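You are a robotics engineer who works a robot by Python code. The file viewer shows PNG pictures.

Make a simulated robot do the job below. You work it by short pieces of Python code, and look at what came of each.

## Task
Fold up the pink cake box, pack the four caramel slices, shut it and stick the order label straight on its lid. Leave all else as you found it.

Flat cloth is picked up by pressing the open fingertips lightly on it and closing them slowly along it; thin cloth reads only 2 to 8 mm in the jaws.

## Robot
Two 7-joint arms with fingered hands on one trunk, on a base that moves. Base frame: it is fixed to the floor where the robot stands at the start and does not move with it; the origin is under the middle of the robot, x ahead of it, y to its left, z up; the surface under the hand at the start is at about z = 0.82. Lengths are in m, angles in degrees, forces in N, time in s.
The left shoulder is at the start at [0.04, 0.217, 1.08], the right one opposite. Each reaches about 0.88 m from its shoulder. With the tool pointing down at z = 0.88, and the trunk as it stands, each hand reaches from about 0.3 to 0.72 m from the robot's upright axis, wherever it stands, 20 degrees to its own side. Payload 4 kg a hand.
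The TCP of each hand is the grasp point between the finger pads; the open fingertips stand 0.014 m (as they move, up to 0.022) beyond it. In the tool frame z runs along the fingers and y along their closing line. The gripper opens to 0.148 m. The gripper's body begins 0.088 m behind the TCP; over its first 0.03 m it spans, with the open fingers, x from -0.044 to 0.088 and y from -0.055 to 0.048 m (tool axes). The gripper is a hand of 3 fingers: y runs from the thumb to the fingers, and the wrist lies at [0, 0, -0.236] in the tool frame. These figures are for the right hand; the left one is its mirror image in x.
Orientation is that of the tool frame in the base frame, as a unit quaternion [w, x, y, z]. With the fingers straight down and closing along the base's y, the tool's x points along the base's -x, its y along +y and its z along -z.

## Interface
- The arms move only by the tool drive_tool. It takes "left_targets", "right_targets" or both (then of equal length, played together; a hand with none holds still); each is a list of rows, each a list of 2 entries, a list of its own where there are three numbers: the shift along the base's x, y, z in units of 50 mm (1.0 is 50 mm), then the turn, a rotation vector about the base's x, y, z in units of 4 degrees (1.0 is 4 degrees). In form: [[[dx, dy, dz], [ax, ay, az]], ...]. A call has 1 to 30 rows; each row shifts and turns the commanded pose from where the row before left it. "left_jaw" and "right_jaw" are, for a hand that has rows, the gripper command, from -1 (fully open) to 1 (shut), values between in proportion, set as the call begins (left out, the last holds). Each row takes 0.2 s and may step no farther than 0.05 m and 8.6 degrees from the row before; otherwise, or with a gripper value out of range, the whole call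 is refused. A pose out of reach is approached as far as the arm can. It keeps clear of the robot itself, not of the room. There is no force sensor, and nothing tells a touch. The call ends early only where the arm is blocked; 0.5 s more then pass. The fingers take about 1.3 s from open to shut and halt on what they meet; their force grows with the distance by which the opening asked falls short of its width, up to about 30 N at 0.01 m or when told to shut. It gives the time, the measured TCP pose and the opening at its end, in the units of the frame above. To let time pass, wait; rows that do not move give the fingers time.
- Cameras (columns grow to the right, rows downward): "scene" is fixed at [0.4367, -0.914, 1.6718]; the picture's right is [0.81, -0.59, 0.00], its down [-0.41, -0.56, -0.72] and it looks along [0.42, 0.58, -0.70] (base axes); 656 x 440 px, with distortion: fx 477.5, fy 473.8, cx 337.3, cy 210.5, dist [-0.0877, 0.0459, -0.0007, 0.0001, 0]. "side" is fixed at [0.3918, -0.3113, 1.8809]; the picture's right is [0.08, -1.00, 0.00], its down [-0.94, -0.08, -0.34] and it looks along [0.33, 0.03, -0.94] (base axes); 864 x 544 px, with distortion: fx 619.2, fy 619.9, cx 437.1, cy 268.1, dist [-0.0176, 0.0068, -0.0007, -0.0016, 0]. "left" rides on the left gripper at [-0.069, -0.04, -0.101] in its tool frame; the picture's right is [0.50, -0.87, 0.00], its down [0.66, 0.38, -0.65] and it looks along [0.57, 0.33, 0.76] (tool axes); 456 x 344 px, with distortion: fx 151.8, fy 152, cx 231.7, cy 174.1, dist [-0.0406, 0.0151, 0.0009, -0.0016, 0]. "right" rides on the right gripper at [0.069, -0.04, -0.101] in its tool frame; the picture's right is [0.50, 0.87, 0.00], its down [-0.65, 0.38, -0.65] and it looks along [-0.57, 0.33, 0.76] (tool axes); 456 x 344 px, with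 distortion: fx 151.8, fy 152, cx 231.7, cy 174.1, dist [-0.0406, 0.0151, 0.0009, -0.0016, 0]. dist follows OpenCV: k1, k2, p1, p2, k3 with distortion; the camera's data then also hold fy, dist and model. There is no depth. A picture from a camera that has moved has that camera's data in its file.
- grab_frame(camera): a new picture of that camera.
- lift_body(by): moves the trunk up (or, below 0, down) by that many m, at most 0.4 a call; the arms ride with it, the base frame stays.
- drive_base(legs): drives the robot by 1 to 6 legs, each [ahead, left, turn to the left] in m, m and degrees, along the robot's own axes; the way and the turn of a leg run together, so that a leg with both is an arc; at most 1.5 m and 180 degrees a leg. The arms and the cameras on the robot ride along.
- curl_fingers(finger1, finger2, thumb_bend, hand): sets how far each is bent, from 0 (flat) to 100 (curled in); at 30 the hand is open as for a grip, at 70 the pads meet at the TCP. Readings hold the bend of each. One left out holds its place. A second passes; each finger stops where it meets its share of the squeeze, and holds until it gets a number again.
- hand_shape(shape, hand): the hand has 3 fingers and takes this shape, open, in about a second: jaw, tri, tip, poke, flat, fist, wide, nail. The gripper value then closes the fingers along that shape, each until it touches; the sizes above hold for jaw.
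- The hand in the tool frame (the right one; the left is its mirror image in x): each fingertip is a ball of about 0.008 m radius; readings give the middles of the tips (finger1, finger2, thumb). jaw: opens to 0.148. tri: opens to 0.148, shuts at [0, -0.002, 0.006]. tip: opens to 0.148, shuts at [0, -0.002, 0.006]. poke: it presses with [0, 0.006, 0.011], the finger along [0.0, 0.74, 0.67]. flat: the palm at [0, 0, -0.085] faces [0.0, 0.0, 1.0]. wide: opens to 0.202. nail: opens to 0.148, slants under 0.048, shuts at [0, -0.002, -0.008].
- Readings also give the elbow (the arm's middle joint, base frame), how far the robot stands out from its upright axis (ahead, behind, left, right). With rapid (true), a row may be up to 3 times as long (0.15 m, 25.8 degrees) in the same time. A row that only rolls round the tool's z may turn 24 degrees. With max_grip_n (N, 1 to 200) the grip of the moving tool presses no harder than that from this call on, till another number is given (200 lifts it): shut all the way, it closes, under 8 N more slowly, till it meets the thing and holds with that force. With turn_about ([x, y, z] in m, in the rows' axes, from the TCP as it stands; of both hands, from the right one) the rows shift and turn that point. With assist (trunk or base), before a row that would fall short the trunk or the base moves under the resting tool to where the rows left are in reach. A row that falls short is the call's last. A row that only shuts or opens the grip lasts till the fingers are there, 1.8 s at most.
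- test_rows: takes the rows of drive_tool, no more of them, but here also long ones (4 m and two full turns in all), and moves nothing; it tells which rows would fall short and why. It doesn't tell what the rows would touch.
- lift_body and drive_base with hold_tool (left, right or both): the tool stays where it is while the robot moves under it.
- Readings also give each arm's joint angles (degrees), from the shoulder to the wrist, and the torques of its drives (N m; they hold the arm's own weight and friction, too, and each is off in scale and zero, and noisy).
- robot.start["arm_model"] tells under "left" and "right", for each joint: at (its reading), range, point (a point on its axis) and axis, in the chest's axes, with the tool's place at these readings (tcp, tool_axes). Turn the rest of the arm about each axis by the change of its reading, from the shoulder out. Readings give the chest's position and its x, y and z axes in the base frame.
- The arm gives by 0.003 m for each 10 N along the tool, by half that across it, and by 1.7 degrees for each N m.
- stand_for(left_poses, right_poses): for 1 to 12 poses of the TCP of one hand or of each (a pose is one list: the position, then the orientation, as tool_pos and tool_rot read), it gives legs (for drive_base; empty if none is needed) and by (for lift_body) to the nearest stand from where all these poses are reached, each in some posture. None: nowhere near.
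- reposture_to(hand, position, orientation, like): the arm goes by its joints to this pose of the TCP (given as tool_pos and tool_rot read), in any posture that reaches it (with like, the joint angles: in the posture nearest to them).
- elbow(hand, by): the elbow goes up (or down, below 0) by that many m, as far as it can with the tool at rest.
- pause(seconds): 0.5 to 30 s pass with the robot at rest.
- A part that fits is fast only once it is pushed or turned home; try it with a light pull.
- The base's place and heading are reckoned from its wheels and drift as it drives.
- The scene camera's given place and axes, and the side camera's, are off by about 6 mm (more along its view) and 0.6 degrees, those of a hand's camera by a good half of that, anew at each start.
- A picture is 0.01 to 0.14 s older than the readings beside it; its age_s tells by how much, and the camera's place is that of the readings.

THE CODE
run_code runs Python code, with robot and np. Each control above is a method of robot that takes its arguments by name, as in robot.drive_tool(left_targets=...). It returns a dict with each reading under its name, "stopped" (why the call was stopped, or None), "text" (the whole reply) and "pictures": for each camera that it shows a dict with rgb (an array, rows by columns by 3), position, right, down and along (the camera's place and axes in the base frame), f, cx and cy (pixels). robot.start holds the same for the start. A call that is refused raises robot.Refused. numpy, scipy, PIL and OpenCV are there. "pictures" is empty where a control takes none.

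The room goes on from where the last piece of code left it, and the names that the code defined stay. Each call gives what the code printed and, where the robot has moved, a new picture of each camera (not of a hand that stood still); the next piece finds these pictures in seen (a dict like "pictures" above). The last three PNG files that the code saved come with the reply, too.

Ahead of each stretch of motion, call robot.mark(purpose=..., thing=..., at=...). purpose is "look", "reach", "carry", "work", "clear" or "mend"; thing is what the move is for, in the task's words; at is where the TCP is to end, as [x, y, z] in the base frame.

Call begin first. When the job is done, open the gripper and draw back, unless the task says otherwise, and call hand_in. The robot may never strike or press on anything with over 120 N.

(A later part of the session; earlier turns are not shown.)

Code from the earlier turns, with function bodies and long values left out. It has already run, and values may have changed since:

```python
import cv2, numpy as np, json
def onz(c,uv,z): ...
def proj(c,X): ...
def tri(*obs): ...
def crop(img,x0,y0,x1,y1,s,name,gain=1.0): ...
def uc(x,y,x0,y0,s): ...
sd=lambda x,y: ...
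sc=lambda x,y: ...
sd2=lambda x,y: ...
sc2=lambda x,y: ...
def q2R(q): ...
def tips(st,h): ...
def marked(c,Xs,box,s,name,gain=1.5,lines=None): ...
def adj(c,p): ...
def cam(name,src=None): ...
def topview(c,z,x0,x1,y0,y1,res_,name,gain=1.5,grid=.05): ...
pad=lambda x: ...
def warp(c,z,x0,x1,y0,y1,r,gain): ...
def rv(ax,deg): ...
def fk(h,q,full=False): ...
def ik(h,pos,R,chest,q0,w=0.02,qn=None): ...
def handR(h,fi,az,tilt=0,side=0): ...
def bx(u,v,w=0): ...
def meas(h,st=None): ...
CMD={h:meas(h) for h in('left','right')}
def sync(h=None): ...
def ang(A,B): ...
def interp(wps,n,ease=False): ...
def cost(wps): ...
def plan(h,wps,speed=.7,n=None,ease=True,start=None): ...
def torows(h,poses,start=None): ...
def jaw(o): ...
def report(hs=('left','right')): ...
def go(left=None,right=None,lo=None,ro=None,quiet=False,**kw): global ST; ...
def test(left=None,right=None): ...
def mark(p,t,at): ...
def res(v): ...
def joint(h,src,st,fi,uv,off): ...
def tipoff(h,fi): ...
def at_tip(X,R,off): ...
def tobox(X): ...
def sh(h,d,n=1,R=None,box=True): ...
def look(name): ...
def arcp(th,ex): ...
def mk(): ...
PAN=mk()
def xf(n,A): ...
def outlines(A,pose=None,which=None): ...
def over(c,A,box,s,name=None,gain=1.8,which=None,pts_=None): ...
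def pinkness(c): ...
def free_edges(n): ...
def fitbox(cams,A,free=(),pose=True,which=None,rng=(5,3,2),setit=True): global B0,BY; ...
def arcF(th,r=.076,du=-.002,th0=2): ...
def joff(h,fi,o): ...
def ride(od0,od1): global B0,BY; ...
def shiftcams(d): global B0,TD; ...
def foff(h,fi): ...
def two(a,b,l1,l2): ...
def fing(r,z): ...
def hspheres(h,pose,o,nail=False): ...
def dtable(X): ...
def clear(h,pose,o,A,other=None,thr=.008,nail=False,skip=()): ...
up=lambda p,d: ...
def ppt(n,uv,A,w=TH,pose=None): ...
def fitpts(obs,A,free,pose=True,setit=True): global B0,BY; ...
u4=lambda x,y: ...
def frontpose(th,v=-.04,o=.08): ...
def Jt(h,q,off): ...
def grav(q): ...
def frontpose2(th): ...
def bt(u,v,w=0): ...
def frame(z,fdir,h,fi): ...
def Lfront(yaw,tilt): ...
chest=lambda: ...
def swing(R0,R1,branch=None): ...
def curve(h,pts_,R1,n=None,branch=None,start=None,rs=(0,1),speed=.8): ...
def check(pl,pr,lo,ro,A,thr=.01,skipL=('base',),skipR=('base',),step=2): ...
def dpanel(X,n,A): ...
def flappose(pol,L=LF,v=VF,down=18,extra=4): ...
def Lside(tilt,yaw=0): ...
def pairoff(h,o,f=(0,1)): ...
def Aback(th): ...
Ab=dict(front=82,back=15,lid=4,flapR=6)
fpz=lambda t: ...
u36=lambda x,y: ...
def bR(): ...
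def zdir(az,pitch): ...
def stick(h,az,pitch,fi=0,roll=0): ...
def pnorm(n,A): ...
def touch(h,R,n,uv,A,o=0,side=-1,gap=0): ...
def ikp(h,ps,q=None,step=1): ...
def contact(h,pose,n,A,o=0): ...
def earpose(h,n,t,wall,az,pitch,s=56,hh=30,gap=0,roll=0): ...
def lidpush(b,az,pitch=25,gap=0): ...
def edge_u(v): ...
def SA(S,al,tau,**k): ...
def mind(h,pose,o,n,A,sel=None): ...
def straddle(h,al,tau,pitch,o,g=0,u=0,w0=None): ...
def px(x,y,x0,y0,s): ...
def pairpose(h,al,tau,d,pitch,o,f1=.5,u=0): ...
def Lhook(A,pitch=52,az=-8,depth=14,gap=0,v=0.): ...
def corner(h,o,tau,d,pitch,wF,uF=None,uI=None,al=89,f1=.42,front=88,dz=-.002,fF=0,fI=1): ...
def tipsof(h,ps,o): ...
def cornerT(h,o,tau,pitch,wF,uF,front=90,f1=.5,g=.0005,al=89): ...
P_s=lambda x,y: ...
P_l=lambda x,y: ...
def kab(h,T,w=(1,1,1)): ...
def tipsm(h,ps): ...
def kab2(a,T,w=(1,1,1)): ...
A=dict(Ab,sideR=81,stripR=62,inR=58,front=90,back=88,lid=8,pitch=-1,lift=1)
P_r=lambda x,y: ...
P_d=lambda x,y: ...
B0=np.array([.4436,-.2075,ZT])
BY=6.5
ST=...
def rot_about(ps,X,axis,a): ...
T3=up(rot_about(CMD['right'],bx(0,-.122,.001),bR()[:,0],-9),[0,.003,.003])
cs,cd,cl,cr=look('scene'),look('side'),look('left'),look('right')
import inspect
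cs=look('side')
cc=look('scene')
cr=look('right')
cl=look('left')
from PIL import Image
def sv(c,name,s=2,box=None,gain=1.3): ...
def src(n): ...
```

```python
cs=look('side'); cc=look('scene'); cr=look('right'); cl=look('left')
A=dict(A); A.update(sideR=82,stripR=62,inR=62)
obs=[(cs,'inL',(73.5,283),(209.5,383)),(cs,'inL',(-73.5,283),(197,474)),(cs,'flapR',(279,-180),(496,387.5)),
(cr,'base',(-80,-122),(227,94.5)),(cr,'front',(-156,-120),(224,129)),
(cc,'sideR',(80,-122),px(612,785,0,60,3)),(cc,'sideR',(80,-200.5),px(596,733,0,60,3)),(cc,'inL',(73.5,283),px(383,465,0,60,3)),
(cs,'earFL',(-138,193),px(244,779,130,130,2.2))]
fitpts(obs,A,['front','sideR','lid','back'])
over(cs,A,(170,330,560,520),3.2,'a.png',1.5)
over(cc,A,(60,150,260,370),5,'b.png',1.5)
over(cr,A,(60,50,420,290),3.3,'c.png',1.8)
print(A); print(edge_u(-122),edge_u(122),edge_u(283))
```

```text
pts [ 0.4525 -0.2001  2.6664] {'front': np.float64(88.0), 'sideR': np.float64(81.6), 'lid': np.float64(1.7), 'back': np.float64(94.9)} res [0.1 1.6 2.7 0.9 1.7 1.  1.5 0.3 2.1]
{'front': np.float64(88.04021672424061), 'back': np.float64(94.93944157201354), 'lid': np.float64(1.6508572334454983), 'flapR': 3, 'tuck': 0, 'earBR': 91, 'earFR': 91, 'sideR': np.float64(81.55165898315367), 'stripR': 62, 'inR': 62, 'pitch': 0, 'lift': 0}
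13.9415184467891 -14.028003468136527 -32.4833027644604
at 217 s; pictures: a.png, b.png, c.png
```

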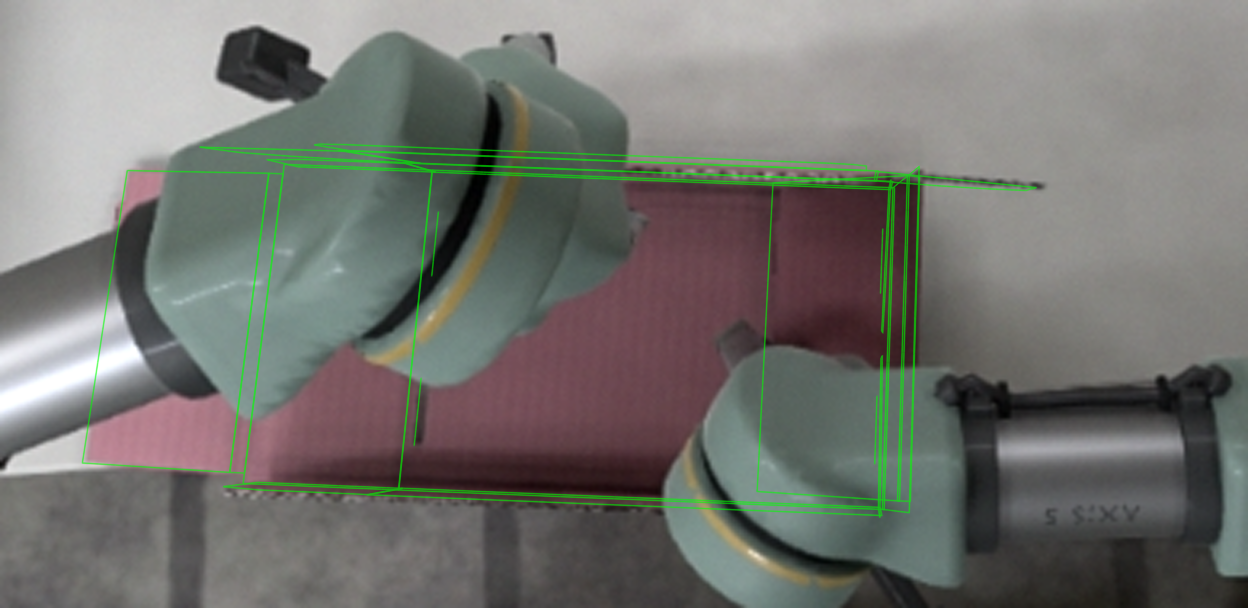

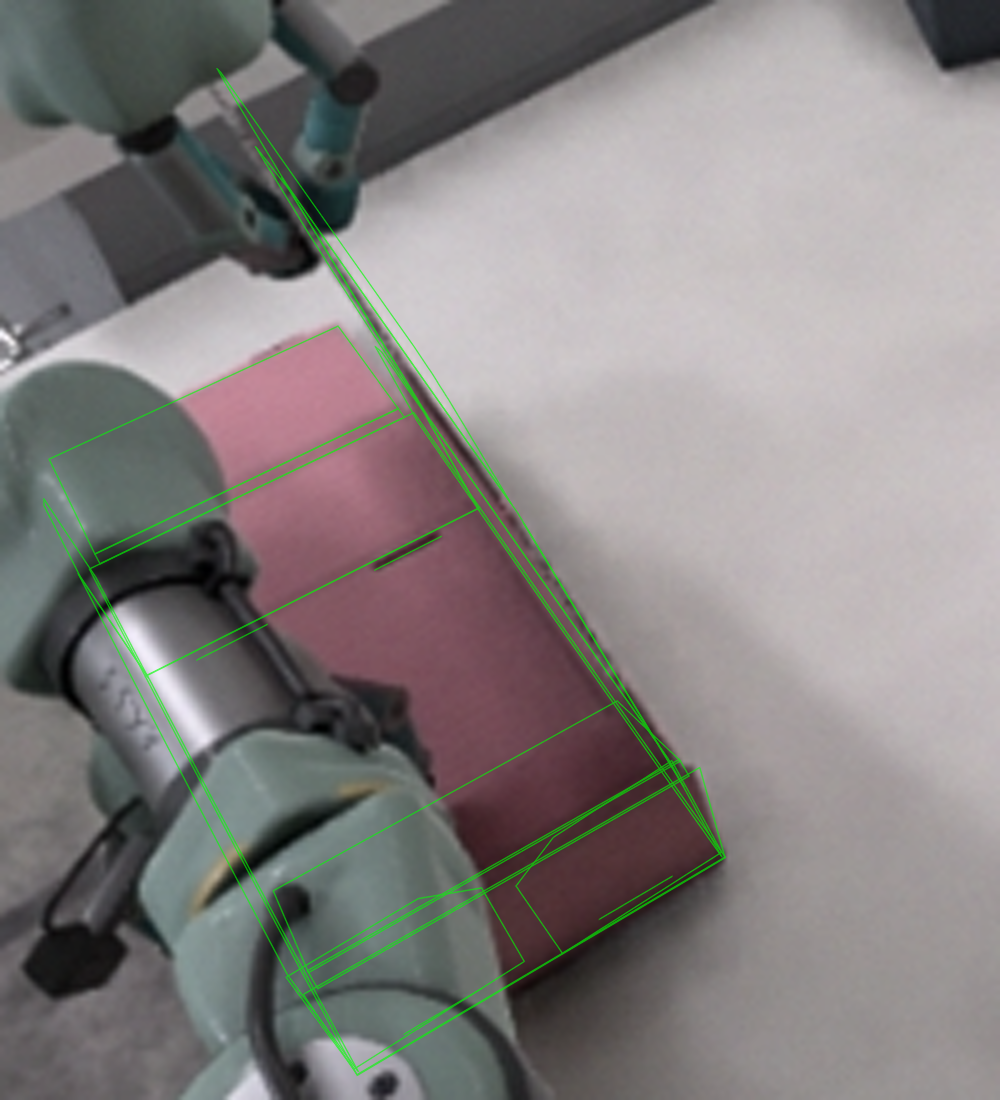

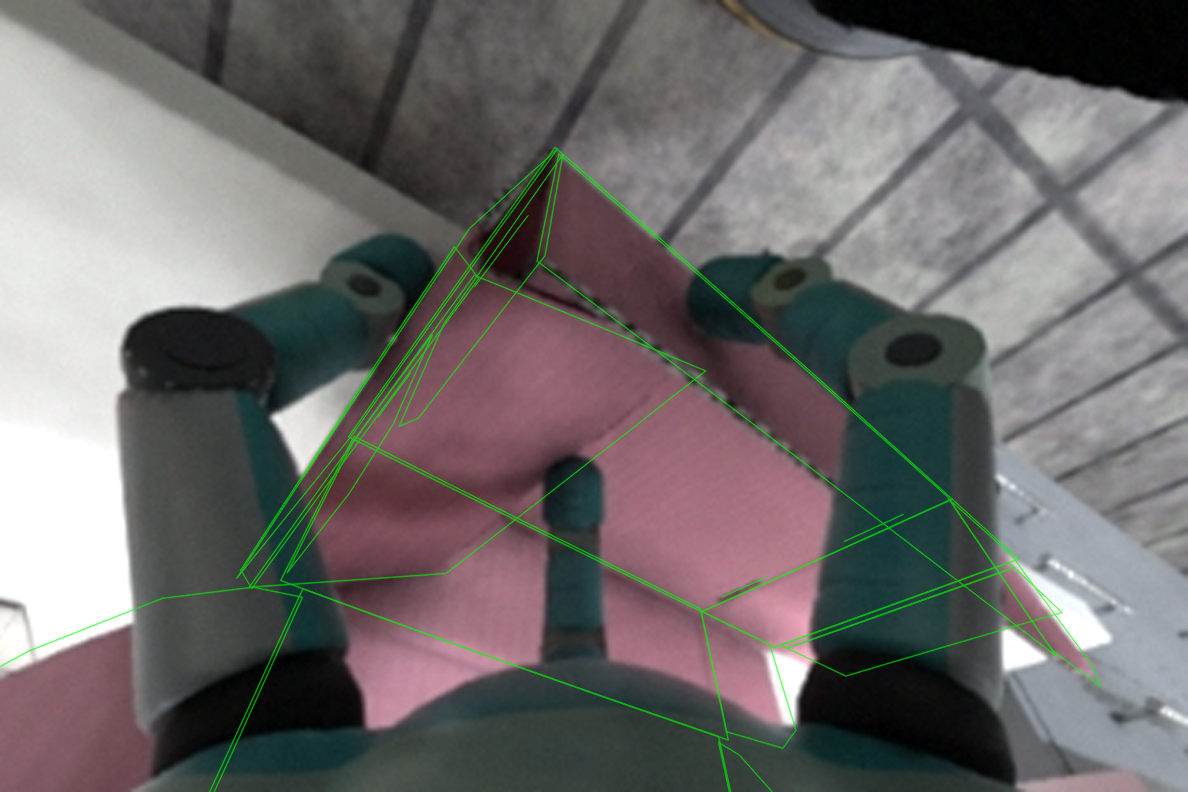

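```python
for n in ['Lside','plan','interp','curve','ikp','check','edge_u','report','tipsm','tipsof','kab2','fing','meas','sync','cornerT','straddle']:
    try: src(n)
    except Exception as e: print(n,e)
print([k for k in ST.keys()])
for h in ('left','right'): print(h,(tobox(tips(ST,h))*1000).round(1), tobox(CMD[h][0]).round(4), (bR().T@CMD[h][1]).round(2))
print([round(edge_u(v),4) for v in (-.122,0,.122,.283)])
```

```text
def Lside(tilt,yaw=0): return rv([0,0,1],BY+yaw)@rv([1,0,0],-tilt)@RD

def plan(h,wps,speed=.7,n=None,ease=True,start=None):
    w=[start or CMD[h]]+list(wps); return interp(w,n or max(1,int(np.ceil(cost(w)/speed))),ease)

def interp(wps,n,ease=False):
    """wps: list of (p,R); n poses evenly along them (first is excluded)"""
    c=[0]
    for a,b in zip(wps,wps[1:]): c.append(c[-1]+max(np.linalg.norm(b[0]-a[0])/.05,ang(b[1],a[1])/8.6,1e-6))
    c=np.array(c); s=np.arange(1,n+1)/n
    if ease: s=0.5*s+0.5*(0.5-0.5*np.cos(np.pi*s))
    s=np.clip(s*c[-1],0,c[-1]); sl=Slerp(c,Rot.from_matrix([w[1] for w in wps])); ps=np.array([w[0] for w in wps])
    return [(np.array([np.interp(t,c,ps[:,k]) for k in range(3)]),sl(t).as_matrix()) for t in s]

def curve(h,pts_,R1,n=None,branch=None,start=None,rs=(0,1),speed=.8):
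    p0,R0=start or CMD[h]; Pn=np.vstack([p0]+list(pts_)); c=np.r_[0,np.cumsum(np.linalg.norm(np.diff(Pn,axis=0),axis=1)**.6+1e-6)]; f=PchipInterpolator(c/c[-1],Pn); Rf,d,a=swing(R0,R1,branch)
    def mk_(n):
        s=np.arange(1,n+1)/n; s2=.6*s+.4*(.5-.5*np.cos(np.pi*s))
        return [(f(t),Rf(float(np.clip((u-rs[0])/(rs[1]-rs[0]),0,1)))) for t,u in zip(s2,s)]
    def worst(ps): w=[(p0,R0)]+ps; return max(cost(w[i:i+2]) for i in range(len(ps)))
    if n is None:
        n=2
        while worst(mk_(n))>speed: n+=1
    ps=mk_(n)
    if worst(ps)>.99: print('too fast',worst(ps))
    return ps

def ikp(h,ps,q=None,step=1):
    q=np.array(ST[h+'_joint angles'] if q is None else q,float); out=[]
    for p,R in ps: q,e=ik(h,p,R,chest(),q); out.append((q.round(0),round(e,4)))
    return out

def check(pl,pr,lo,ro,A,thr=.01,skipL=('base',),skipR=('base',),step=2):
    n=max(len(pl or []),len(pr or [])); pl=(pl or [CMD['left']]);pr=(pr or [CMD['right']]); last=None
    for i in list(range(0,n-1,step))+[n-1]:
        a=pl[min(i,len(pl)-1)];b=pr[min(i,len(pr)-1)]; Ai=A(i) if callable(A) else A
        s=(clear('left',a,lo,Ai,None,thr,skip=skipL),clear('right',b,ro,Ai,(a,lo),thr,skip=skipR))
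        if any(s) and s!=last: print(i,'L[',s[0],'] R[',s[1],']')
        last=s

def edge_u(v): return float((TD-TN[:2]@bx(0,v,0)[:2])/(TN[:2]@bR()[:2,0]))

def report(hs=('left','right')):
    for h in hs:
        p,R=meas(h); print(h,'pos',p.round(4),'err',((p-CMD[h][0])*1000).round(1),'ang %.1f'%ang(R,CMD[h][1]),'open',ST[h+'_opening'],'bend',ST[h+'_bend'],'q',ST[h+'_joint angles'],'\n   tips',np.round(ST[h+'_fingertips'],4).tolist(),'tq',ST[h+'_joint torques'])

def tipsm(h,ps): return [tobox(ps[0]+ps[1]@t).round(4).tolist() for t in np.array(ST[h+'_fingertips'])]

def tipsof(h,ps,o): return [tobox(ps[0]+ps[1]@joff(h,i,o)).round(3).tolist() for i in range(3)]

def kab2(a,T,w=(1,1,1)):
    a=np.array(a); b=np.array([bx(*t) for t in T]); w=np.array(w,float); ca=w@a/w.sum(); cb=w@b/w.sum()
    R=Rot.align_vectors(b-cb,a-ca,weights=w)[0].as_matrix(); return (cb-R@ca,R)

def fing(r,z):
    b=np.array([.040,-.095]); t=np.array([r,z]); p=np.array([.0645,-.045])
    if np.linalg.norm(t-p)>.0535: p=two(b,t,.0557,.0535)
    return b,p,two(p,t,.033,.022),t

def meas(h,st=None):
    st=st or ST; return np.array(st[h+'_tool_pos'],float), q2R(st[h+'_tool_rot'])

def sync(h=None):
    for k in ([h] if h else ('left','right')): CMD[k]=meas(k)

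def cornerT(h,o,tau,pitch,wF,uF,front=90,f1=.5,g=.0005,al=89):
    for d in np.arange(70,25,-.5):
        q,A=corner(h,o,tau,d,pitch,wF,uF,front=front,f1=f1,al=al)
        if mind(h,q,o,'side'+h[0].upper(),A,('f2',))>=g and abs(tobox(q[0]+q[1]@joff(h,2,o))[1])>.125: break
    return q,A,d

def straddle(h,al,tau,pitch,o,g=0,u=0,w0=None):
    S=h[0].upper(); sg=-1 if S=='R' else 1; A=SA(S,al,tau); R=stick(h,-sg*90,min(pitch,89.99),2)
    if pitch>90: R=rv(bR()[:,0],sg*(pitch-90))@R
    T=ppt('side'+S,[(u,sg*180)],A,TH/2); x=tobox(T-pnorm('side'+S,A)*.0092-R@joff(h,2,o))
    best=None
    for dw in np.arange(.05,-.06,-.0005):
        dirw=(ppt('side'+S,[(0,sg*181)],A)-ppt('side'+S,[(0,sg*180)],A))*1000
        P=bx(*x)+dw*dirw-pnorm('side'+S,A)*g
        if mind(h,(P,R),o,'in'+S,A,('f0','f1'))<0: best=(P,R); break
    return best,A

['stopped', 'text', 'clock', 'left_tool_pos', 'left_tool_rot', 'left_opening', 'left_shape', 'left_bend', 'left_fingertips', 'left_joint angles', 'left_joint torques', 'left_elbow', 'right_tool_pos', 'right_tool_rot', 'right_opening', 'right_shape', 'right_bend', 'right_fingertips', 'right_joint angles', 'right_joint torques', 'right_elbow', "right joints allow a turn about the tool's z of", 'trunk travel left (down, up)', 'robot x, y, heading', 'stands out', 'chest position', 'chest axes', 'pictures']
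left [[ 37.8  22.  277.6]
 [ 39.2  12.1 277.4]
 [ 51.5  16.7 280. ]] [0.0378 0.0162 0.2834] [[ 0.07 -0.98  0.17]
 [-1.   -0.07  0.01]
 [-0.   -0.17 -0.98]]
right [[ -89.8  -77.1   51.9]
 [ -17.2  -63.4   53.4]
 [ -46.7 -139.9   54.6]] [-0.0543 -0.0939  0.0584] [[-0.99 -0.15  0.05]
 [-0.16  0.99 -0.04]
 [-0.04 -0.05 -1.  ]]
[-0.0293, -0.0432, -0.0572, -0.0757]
at 217 s; pictures: none, as the robot has not moved
```

```python
Ab.update(front=89,back=87,lid=5)
A1=SA('R',81,124)
RL=Lside(0,120)
Pl=bx(.003,.055,.017)
via=[bx(.030,.03,.325),bx(-.005,.05,.325),bx(-.012,.058,.26),bx(0.0,.056,.12),bx(.003,.055,.026)]
pl=curve('left',via,RL,rs=(.15,.7),speed=.7)
print(len(pl))
for p in pl: print(tobox(p[0]).round(3),end=' ')
print()
for q in ikp('left',pl)[::2]: print(q)
oR=[.064,.082,.08]
for nm,AA in (('rest',A1),('now',dict(A1,back=95,lid=2))):
    print(nm); check(pl,None,.08,oR,AA,thr=.012,skipR=('base','front','sideR','inR','stripR','earFR'),step=1)
```

```text
18
[0.037 0.019 0.299] [0.035 0.023 0.314] [0.032 0.028 0.324] [0.024 0.034 0.325] [0.005 0.044 0.325] [-0.006  0.051  0.324] [-0.009  0.055  0.308] [-0.012  0.057  0.278] [-0.012  0.058  0.249] [-0.01   0.058  0.218] [-0.006  0.057  0.184] [-0.002  0.056  0.152] [-0.     0.056  0.123] [0.001 0.056 0.098] [0.002 0.055 0.076] [0.003 0.055 0.056] [0.003 0.055 0.04 ] [0.003 0.055 0.026] 
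(array([ 124.,   10.,  -93.,   77., -108.,  120.,   28.]), np.float64(0.0))
(array([ 127.,   10.,  -93.,   74., -107.,  123.,   25.]), np.float64(0.0))
(array([ 127.,   14.,  -92.,   80., -106.,  125.,   32.]), np.float64(0.0))
(array([ 125.,   17.,  -90.,   86., -106.,  125.,   41.]), np.float64(0.0))
(array([ 118.,   19.,  -89.,   93., -108.,  121.,   53.]), np.float64(0.0))
(array([ 110.,   20.,  -90.,   97., -111.,  116.,   62.]), np.float64(0.0))
(array([ 103.,   20.,  -91.,   98., -114.,  112.,   69.]), np.float64(0.0))
(array([  98.,   20.,  -92.,   99., -117.,  108.,   72.]), np.float64(0.0))
(array([  94.,   20.,  -94.,   99., -120.,  106.,   74.]), np.float64(0.0))
rest
0 L[ tuck:f2d 0 ] R[ hand:wrist 8 ]
1 L[ tuck:f2d 7 ] R[  ]
7 L[  ] R[ hand:wrist 8 ]
8 L[  ] R[ hand:wrist 9 ]
17 L[ table:f0d 12,f1d 12,f2d 12 ] R[  ]
now
0 L[  ] R[ hand:wrist 8 ]
6 L[ tuck:f2d 2 ] R[  ]
7 L[ tuck:f2m -8,f2d -3 ] R[ hand:wrist 8 ]
8 L[ tuck:f2p -11,f2m -8,f2d 1 ] R[ hand:wrist 9 ]
9 L[ lid:f2m -0,f2d 4 | tuck:f2p -9,f2m -6,f2d 4 ] R[  ]
10 L[ lid:f2p -7,f2m -5,f2d 5 | tuck:f2p -8,f2m -2,palm 7 ] R[  ]
11 L[ lid:f2p -7,f2m -3,f2d 7 | tuck:f2p 3,palm 6 ] R[  ]
12 L[ lid:f2p -5,f2m -2,f2d 9,palm 7 | tuck:palm 7,wrist 1 ] R[  ]
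13 L[ lid:f2p -3,f2m 0,f2d 11,palm 8 | tuck:wrist -12 ] R[  ]
14 L[ back:f2m 12 | lid:f2p -1,f2m 2,palm 10 | tuck:wrist -14 ] R[  ]
15 L[ back:f2m 8 | lid:f2p 1,f2m 4,palm 12,wrist 8 | tuck:wrist -17 ] R[  ]
16 L[ back:f2p 5,f2m 6 | lid:f2p 2,f2m 6,wrist -1 | tuck:wrist -16 ] R[  ]
17 L[ back:f2p 4,f2m 7 | lid:f2p 5,f2m 11,wrist -6 | tuck:wrist -15 | table:f0d 12,f1d 12,f2d 12 ] R[  ]
at 217 s; pictures: none, as the robot has not moved
```

```python
via=[bx(.032,.036,.325),bx(-.012,.066,.325),bx(-.018,.072,.26),bx(-.002,.068,.12),bx(.003,.065,.026)]
pl=curve('left',via,RL,rs=(.15,.7),speed=.7)
mark('mend','hold the box base so that it cannot yaw',bx(.003,.065,.017))
pl=[CMD['left']]*2+pl
go(left=pl[:9],lo=.08)
cs=look('side'); cc=look('scene'); cr=look('right'); cl=look('left')
over(cs,A1,(170,300,560,520),3.2,'a.png',1.5)
over(cc,A1,(60,120,260,370),4,'b.png',1.5)
over(cr,A1,(60,50,420,290),3.3,'c.png',1.8)
```

```text
left pos [ 0.4372 -0.1327  1.1331] err [ 3.  -0.8 -0.4] ang 0.6 open 0.08 bend [48.0, 49.0, 48.0] q [126.2, 19.4, -89.1, 87.7, -106.3, 126.4, 39.9] 
   tips [[-0.0421, 0.0239, 0.0061], [0.0403, 0.0243, 0.0065], [-0.0001, -0.0479, 0.0056]] tq [14.25, 0.82, 5.09, -1.41, 0.12, -0.33, -0.01]
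at 221 s; pictures: scene, left, side, a.png, b.png, c.png
```

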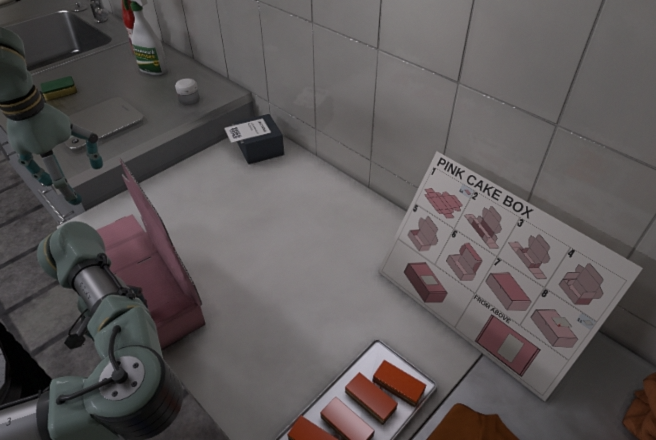

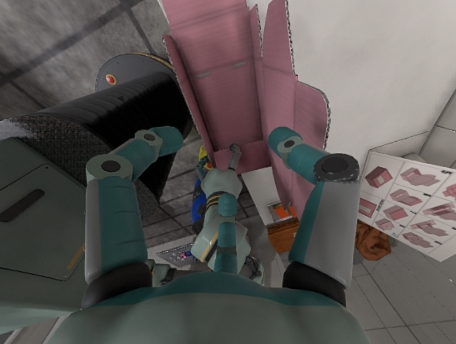

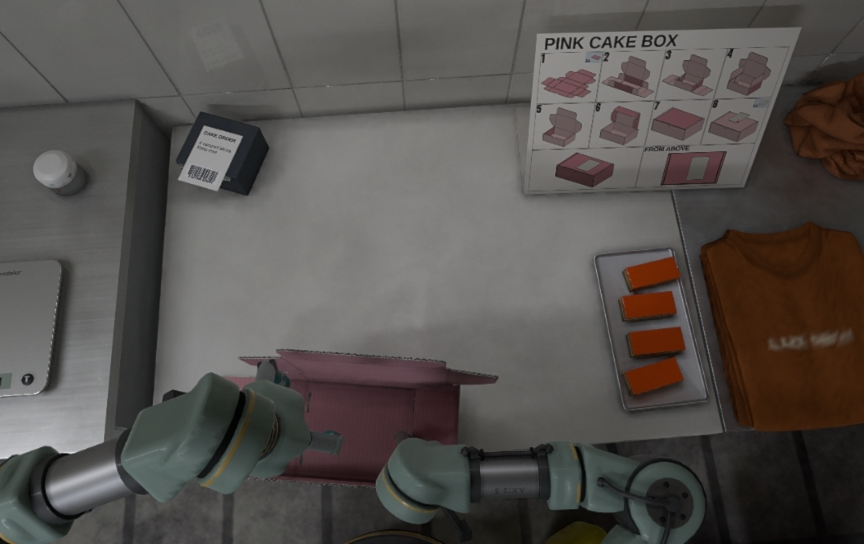

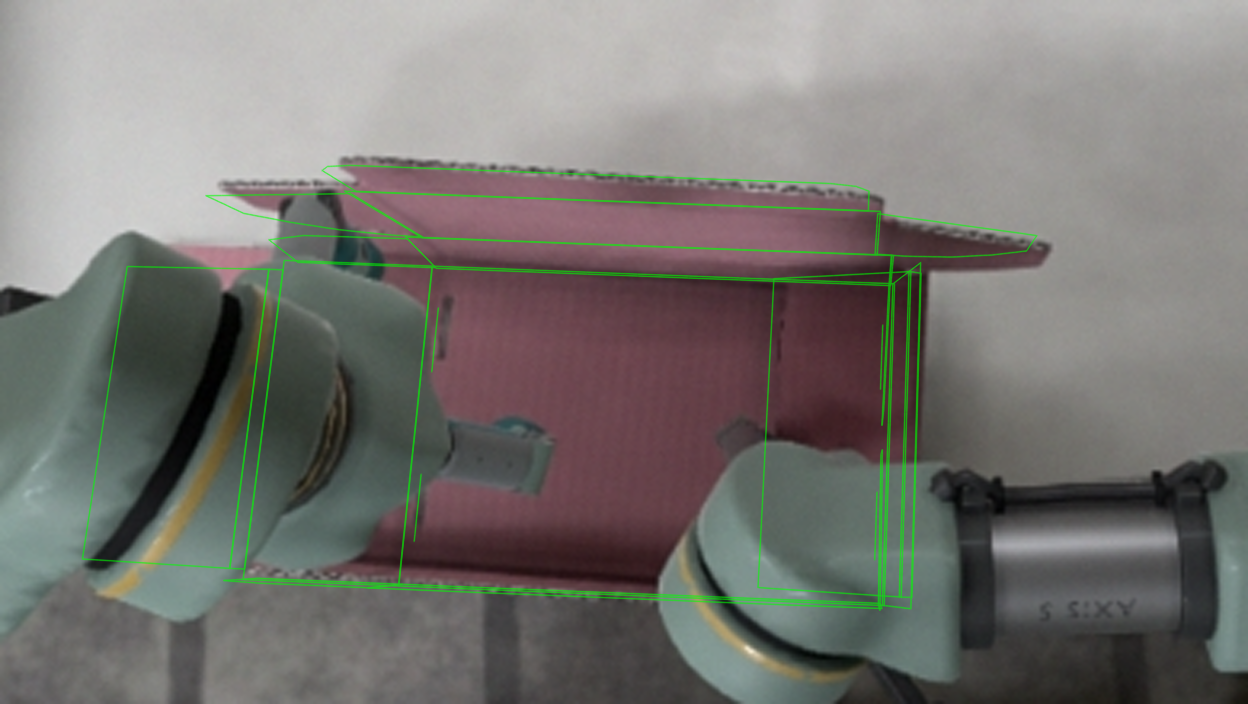

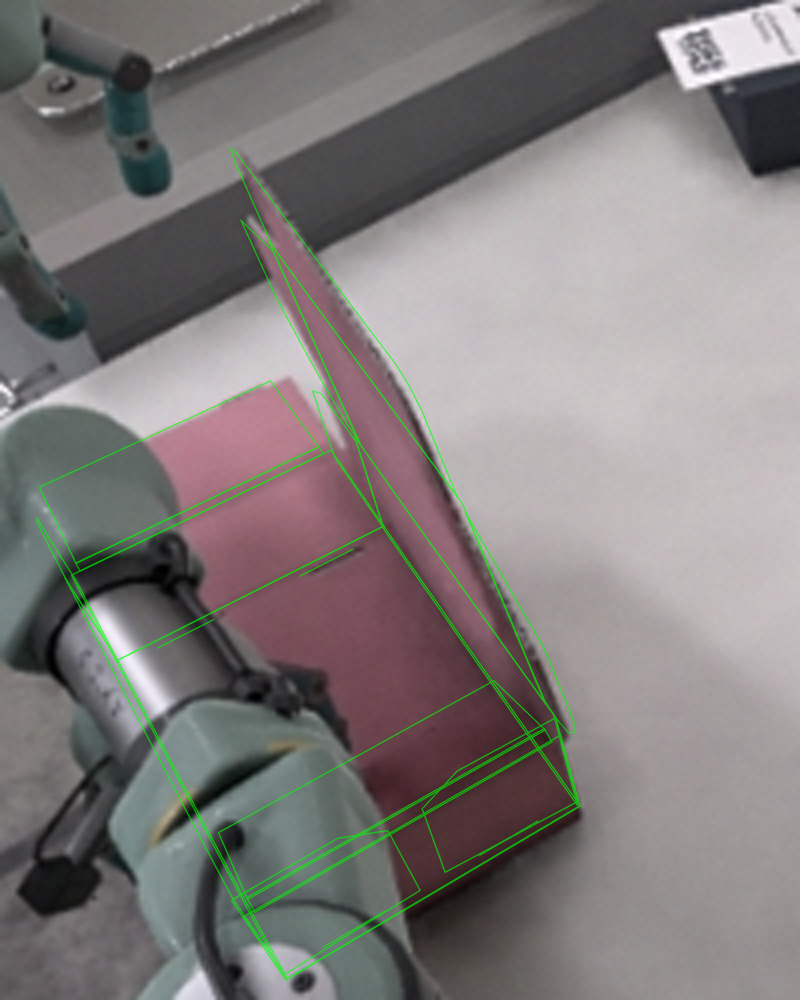

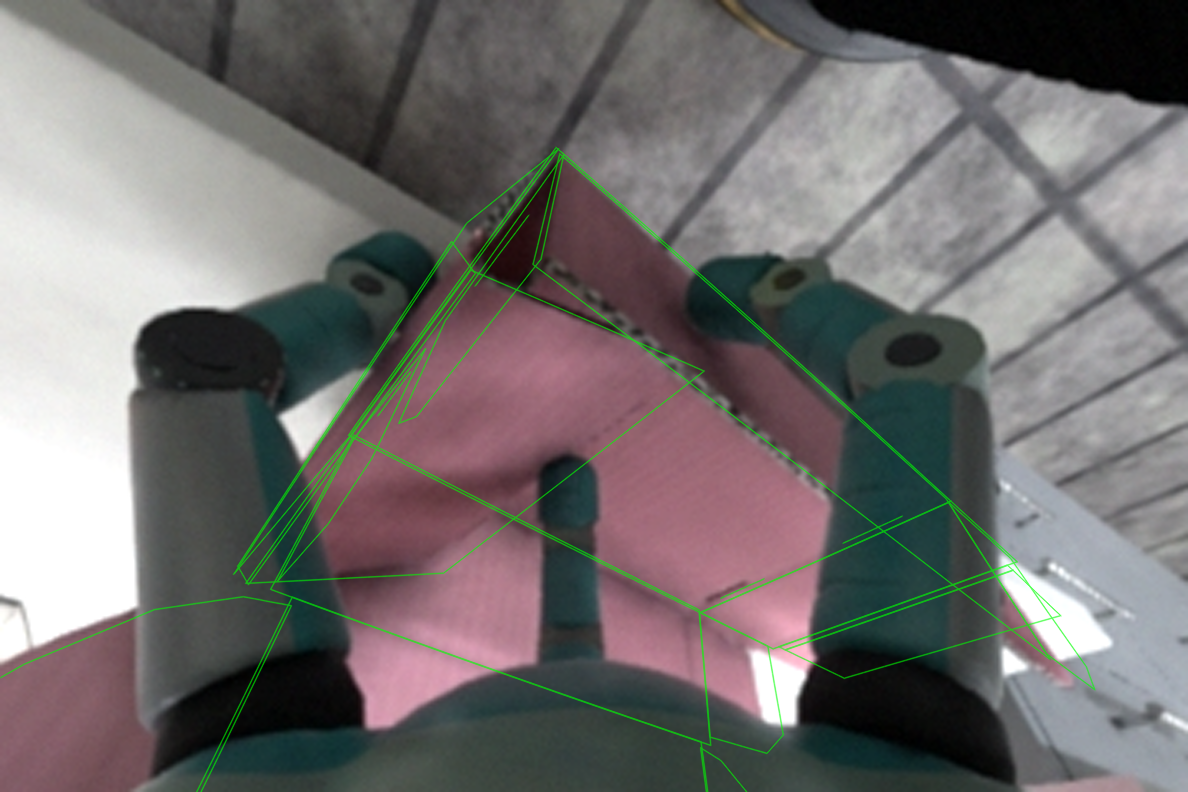

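```python
A=dict(A1)
fitbox([cs,cc,cl],A,['front','back','lid','sideR','tuck'],rng=(5,3,2))
over(cs,A,(170,300,560,520),3.2,'a.png',1.5)
over(cl,A,(100,0,380,240),4,'b.png',1.5)
over(cr,A,(60,50,420,290),3.3,'c.png',1.8)
print(A,B0,BY)
print((tobox(tips(ST,'right'))*1000).round(1),ST['right_bend'])
```

```text
fit 610 rms 0.90 [ 0.4543 -0.2039  0.6694 90.2356 88.8561  3.3776 80.5358  1.115 ] ['front', 'back', 'lid', 'sideR', 'tuck']
{'front': np.float64(90.2355989133), 'back': np.float64(88.856115070323), 'lid': np.float64(3.3776165934136695), 'flapR': 3, 'tuck': np.float64(1.115040260238525), 'earBR': 91, 'earFR': 91, 'sideR': np.float64(80.5358218165021), 'stripR': 62.0, 'inR': 62.0} [ 0.45426406 -0.20390035  0.819     ] 0.6693568829045238
[[ -88.8  -76.2   52.1]
 [ -15.   -61.6   53.3]
 [ -43.1 -138.2   54.3]] [53.0, 48.0, 51.0]
at 221 s; pictures: a.png, b.png, c.png
```

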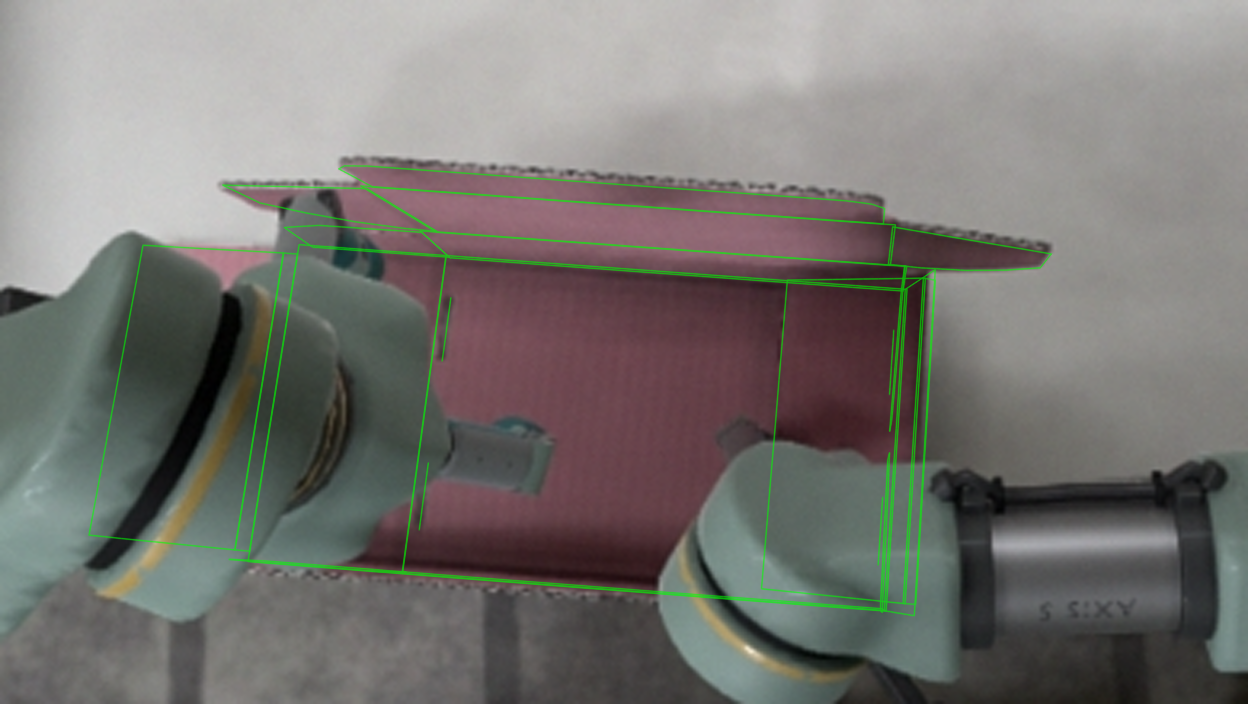

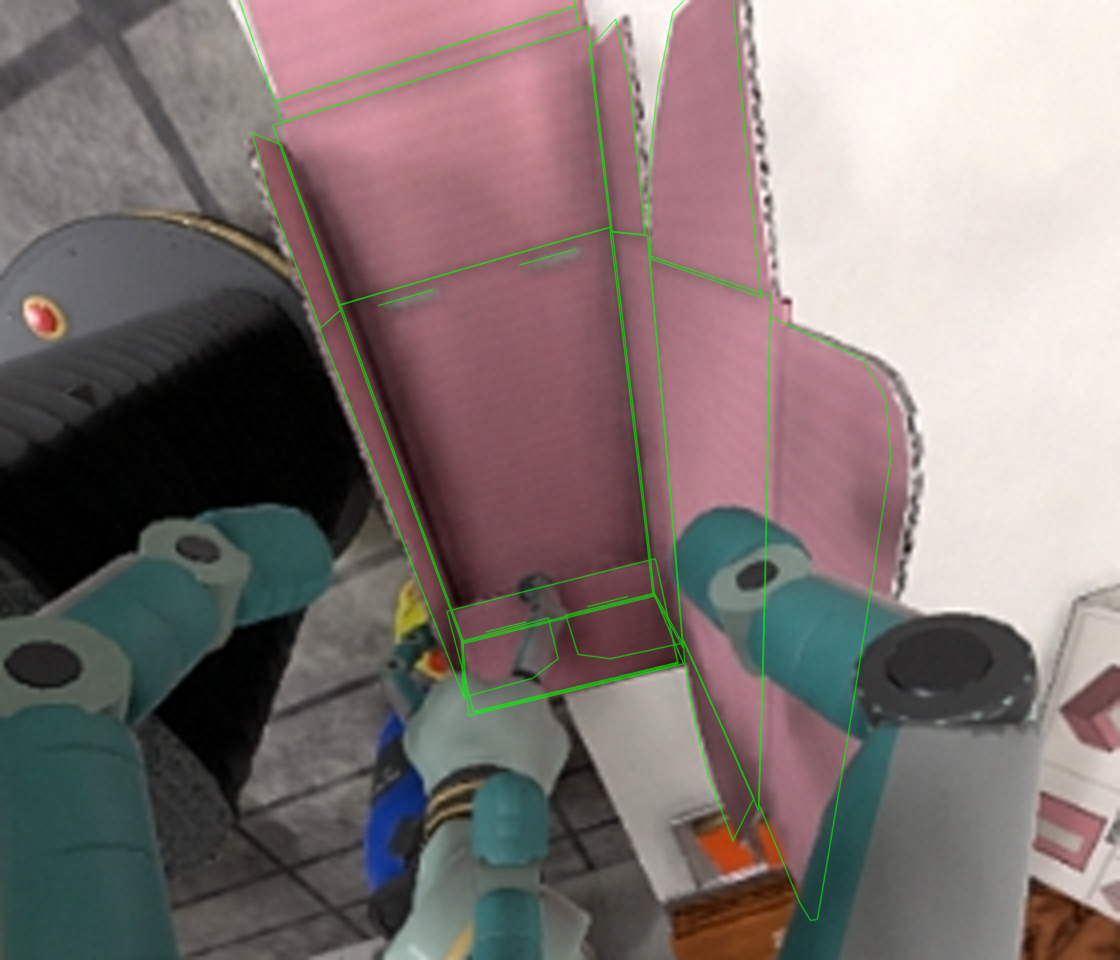

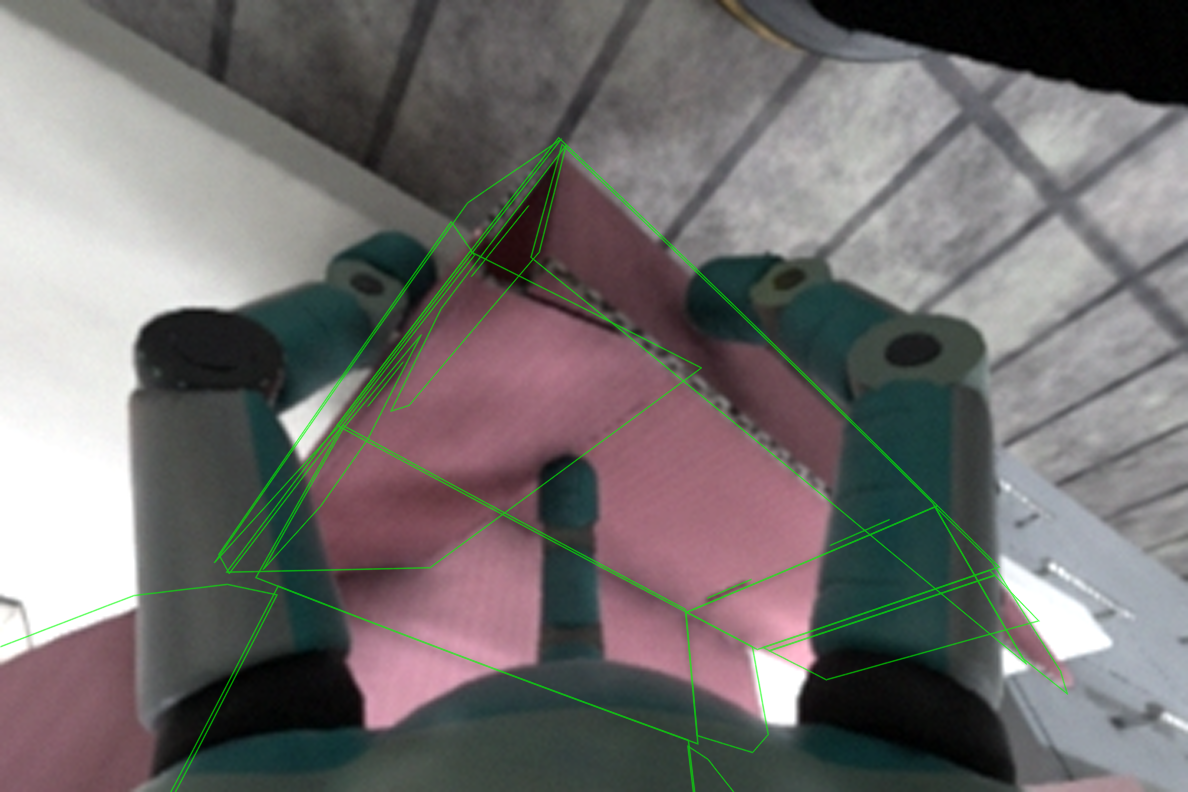

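```python
RL=Lside(0,120)
pl=curve('left',[bx(-.012,.072,.22),bx(-.003,.068,.10),bx(0,.066,.03)],RL,rs=(0,.6),speed=.7)
pl+=plan('left',[(bx(0,.066,.004),RL)],n=3,start=pl[-1],ease=False)
oR=[.064,.082,.072]
check(pl,None,.08,oR,A,thr=.008,skipL=('base',),skipR=('base','front','sideR','inR','stripR','earFR'),step=1)
go(left=pl)
print((tobox(tips(ST,'left'))*1000).round(1)); print((tobox(tips(ST,'right'))*1000).round(1),ST['right_bend'])
cs=look('side'); cc=look('scene'); cr=look('right'); cl=look('left')
over(cl,A,(60,0,400,260),3.3,'b.png',1.5)
over(cr,A,(60,50,420,290),3.3,'c.png',1.8)
```

```text
12 L[ table:f0d 7,f1d 7,f2d 7 ] R[  ]
13 L[ table:f0d -2,f1d -2,f2d -2 ] R[  ]
14 L[ table:f0m 7,f0d -10,f1m 7,f1d -10,f2m 7,f2d -10 ] R[  ]
left pos [ 0.4547 -0.1407  0.8374] err [ 1.2 -2.8 14.4] ang 0.5 open 0.08 bend [48.0, 49.0, 48.0] q [91.7, 21.3, -93.2, 100.2, -122.2, 104.9, 72.0] 
   tips [[-0.0421, 0.0234, 0.0049], [0.0404, 0.0242, 0.0051], [-0.0001, -0.0479, 0.0056]] tq [5.18, -0.3, -1.58, 1.16, -0.19, -0.98, -0.17]
[[-40.3  87.7  13.3]
 [  0.7  16.1  13.6]
 [ 42.5  87.5  12.7]]
[[ -89.6  -75.7   52.5]
 [ -14.2  -61.    53.7]
 [ -43.7 -137.5   54.7]] [53.0, 48.0, 51.0]
at 224 s; pictures: scene, left, side, b.png, c.png
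```

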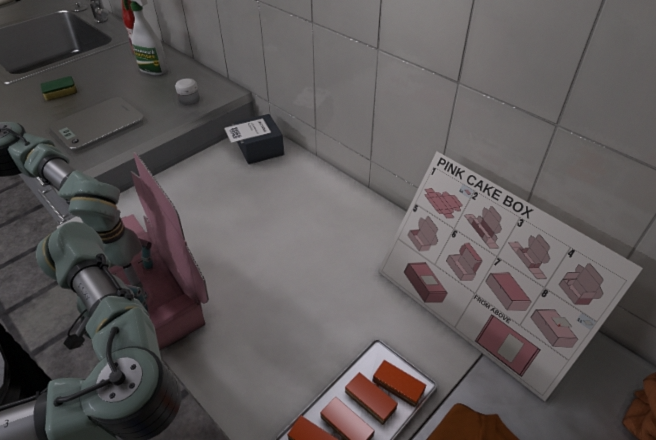

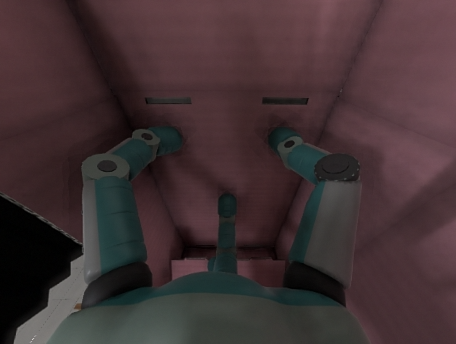

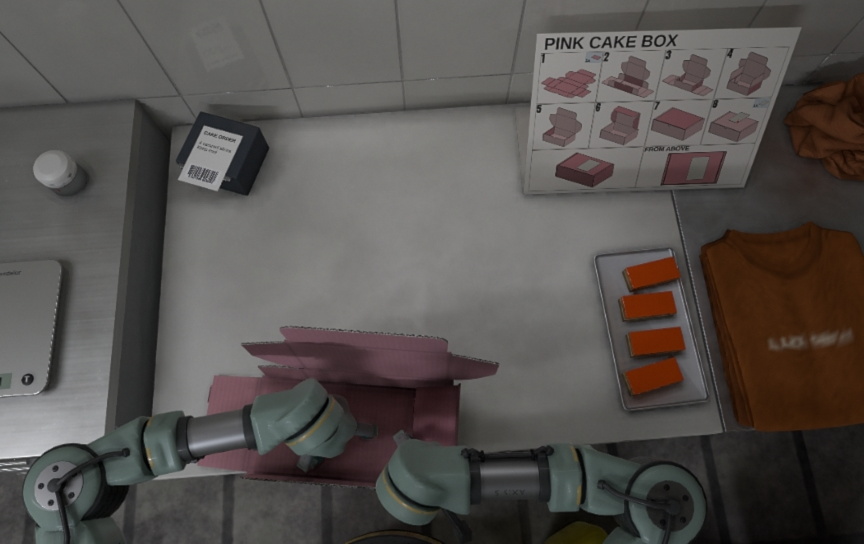

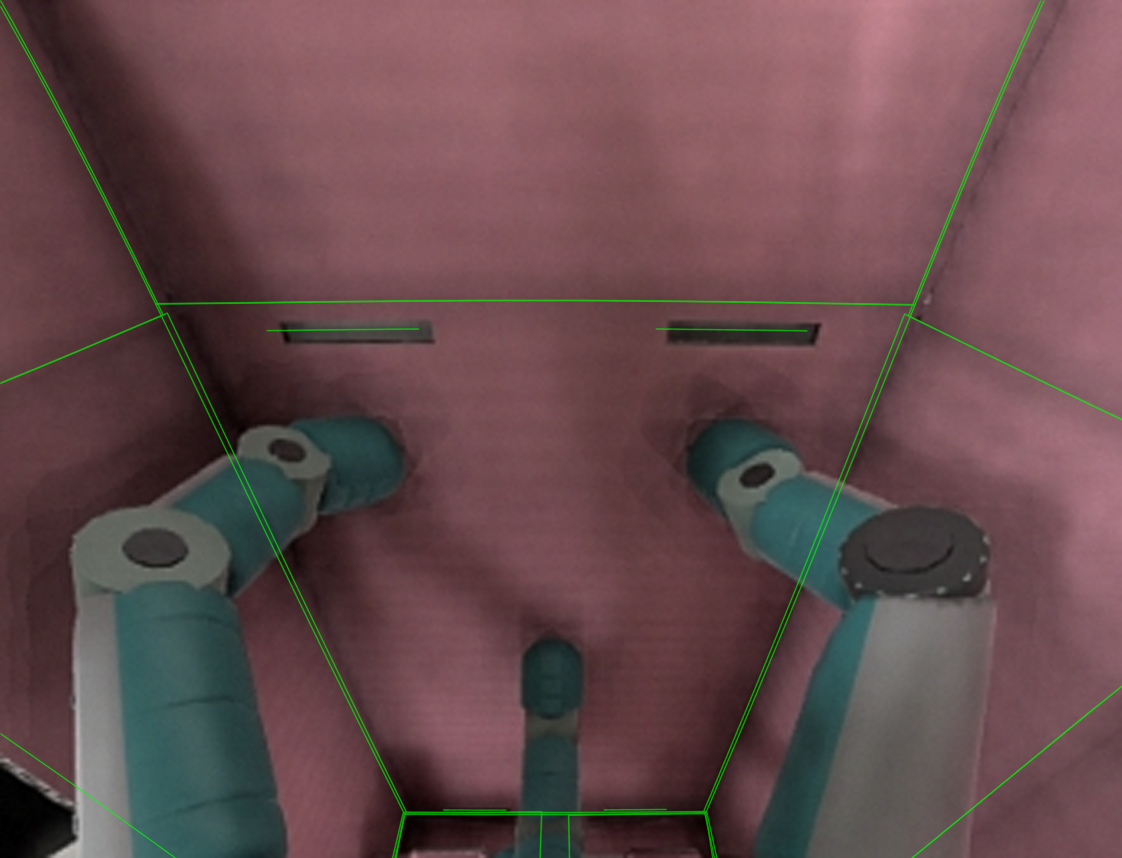

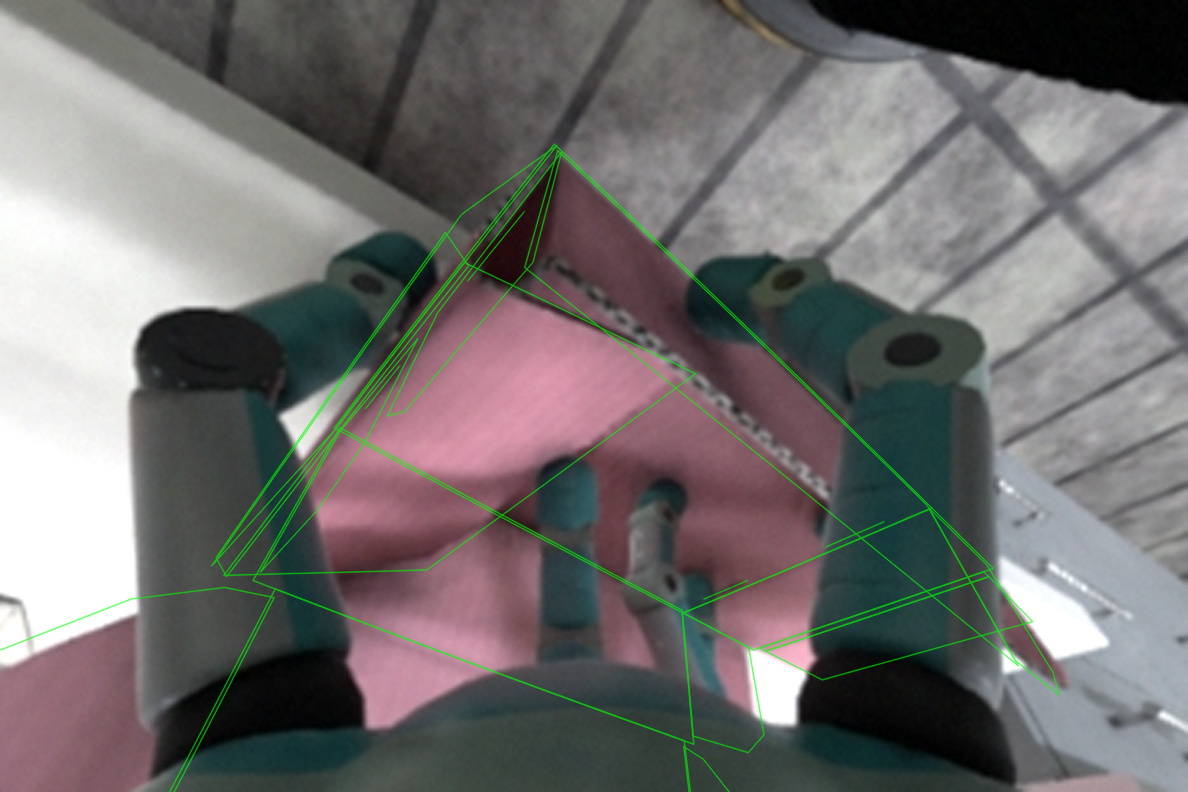

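```python
A.update(back=82,lid=4)
fitbox([cs,cc],A,['front','back','lid','sideR','tuck'],rng=(6,3,2))
over(cs,A,(170,300,560,520),3.2,'a.png',1.5)
marked(cc,None,(130,230,250,360),8,'b.png',1.8)
over(cl,A,(150,220,310,290),7,'c.png',2.2)
print(A,B0,BY)
print(clear('left',meas('left'),.08,A,thr=.02,skip=('base',)))
```

```text
fit 570 rms 0.82 [ 0.4552 -0.2029  0.67   87.9325 86.2713 -0.4092 80.7417  1.2182] ['front', 'back', 'lid', 'sideR', 'tuck']
{'front': np.float64(87.93250775449852), 'back': np.float64(86.27127871435438), 'lid': np.float64(-0.4091951567044232), 'flapR': 3, 'tuck': np.float64(1.2181686497452253), 'earBR': 91, 'earFR': 91, 'sideR': np.float64(80.74169654635313), 'stripR': 62.0, 'inR': 62.0} [ 0.45517379 -0.20287007  0.819     ] 0.6699877832467512
front:f0p 15,f0m 17 | back:f2p 17,f2m 19 | table:f0d 4,f1d 4,f2d 4
at 224 s; pictures: a.png, b.png, c.png
```

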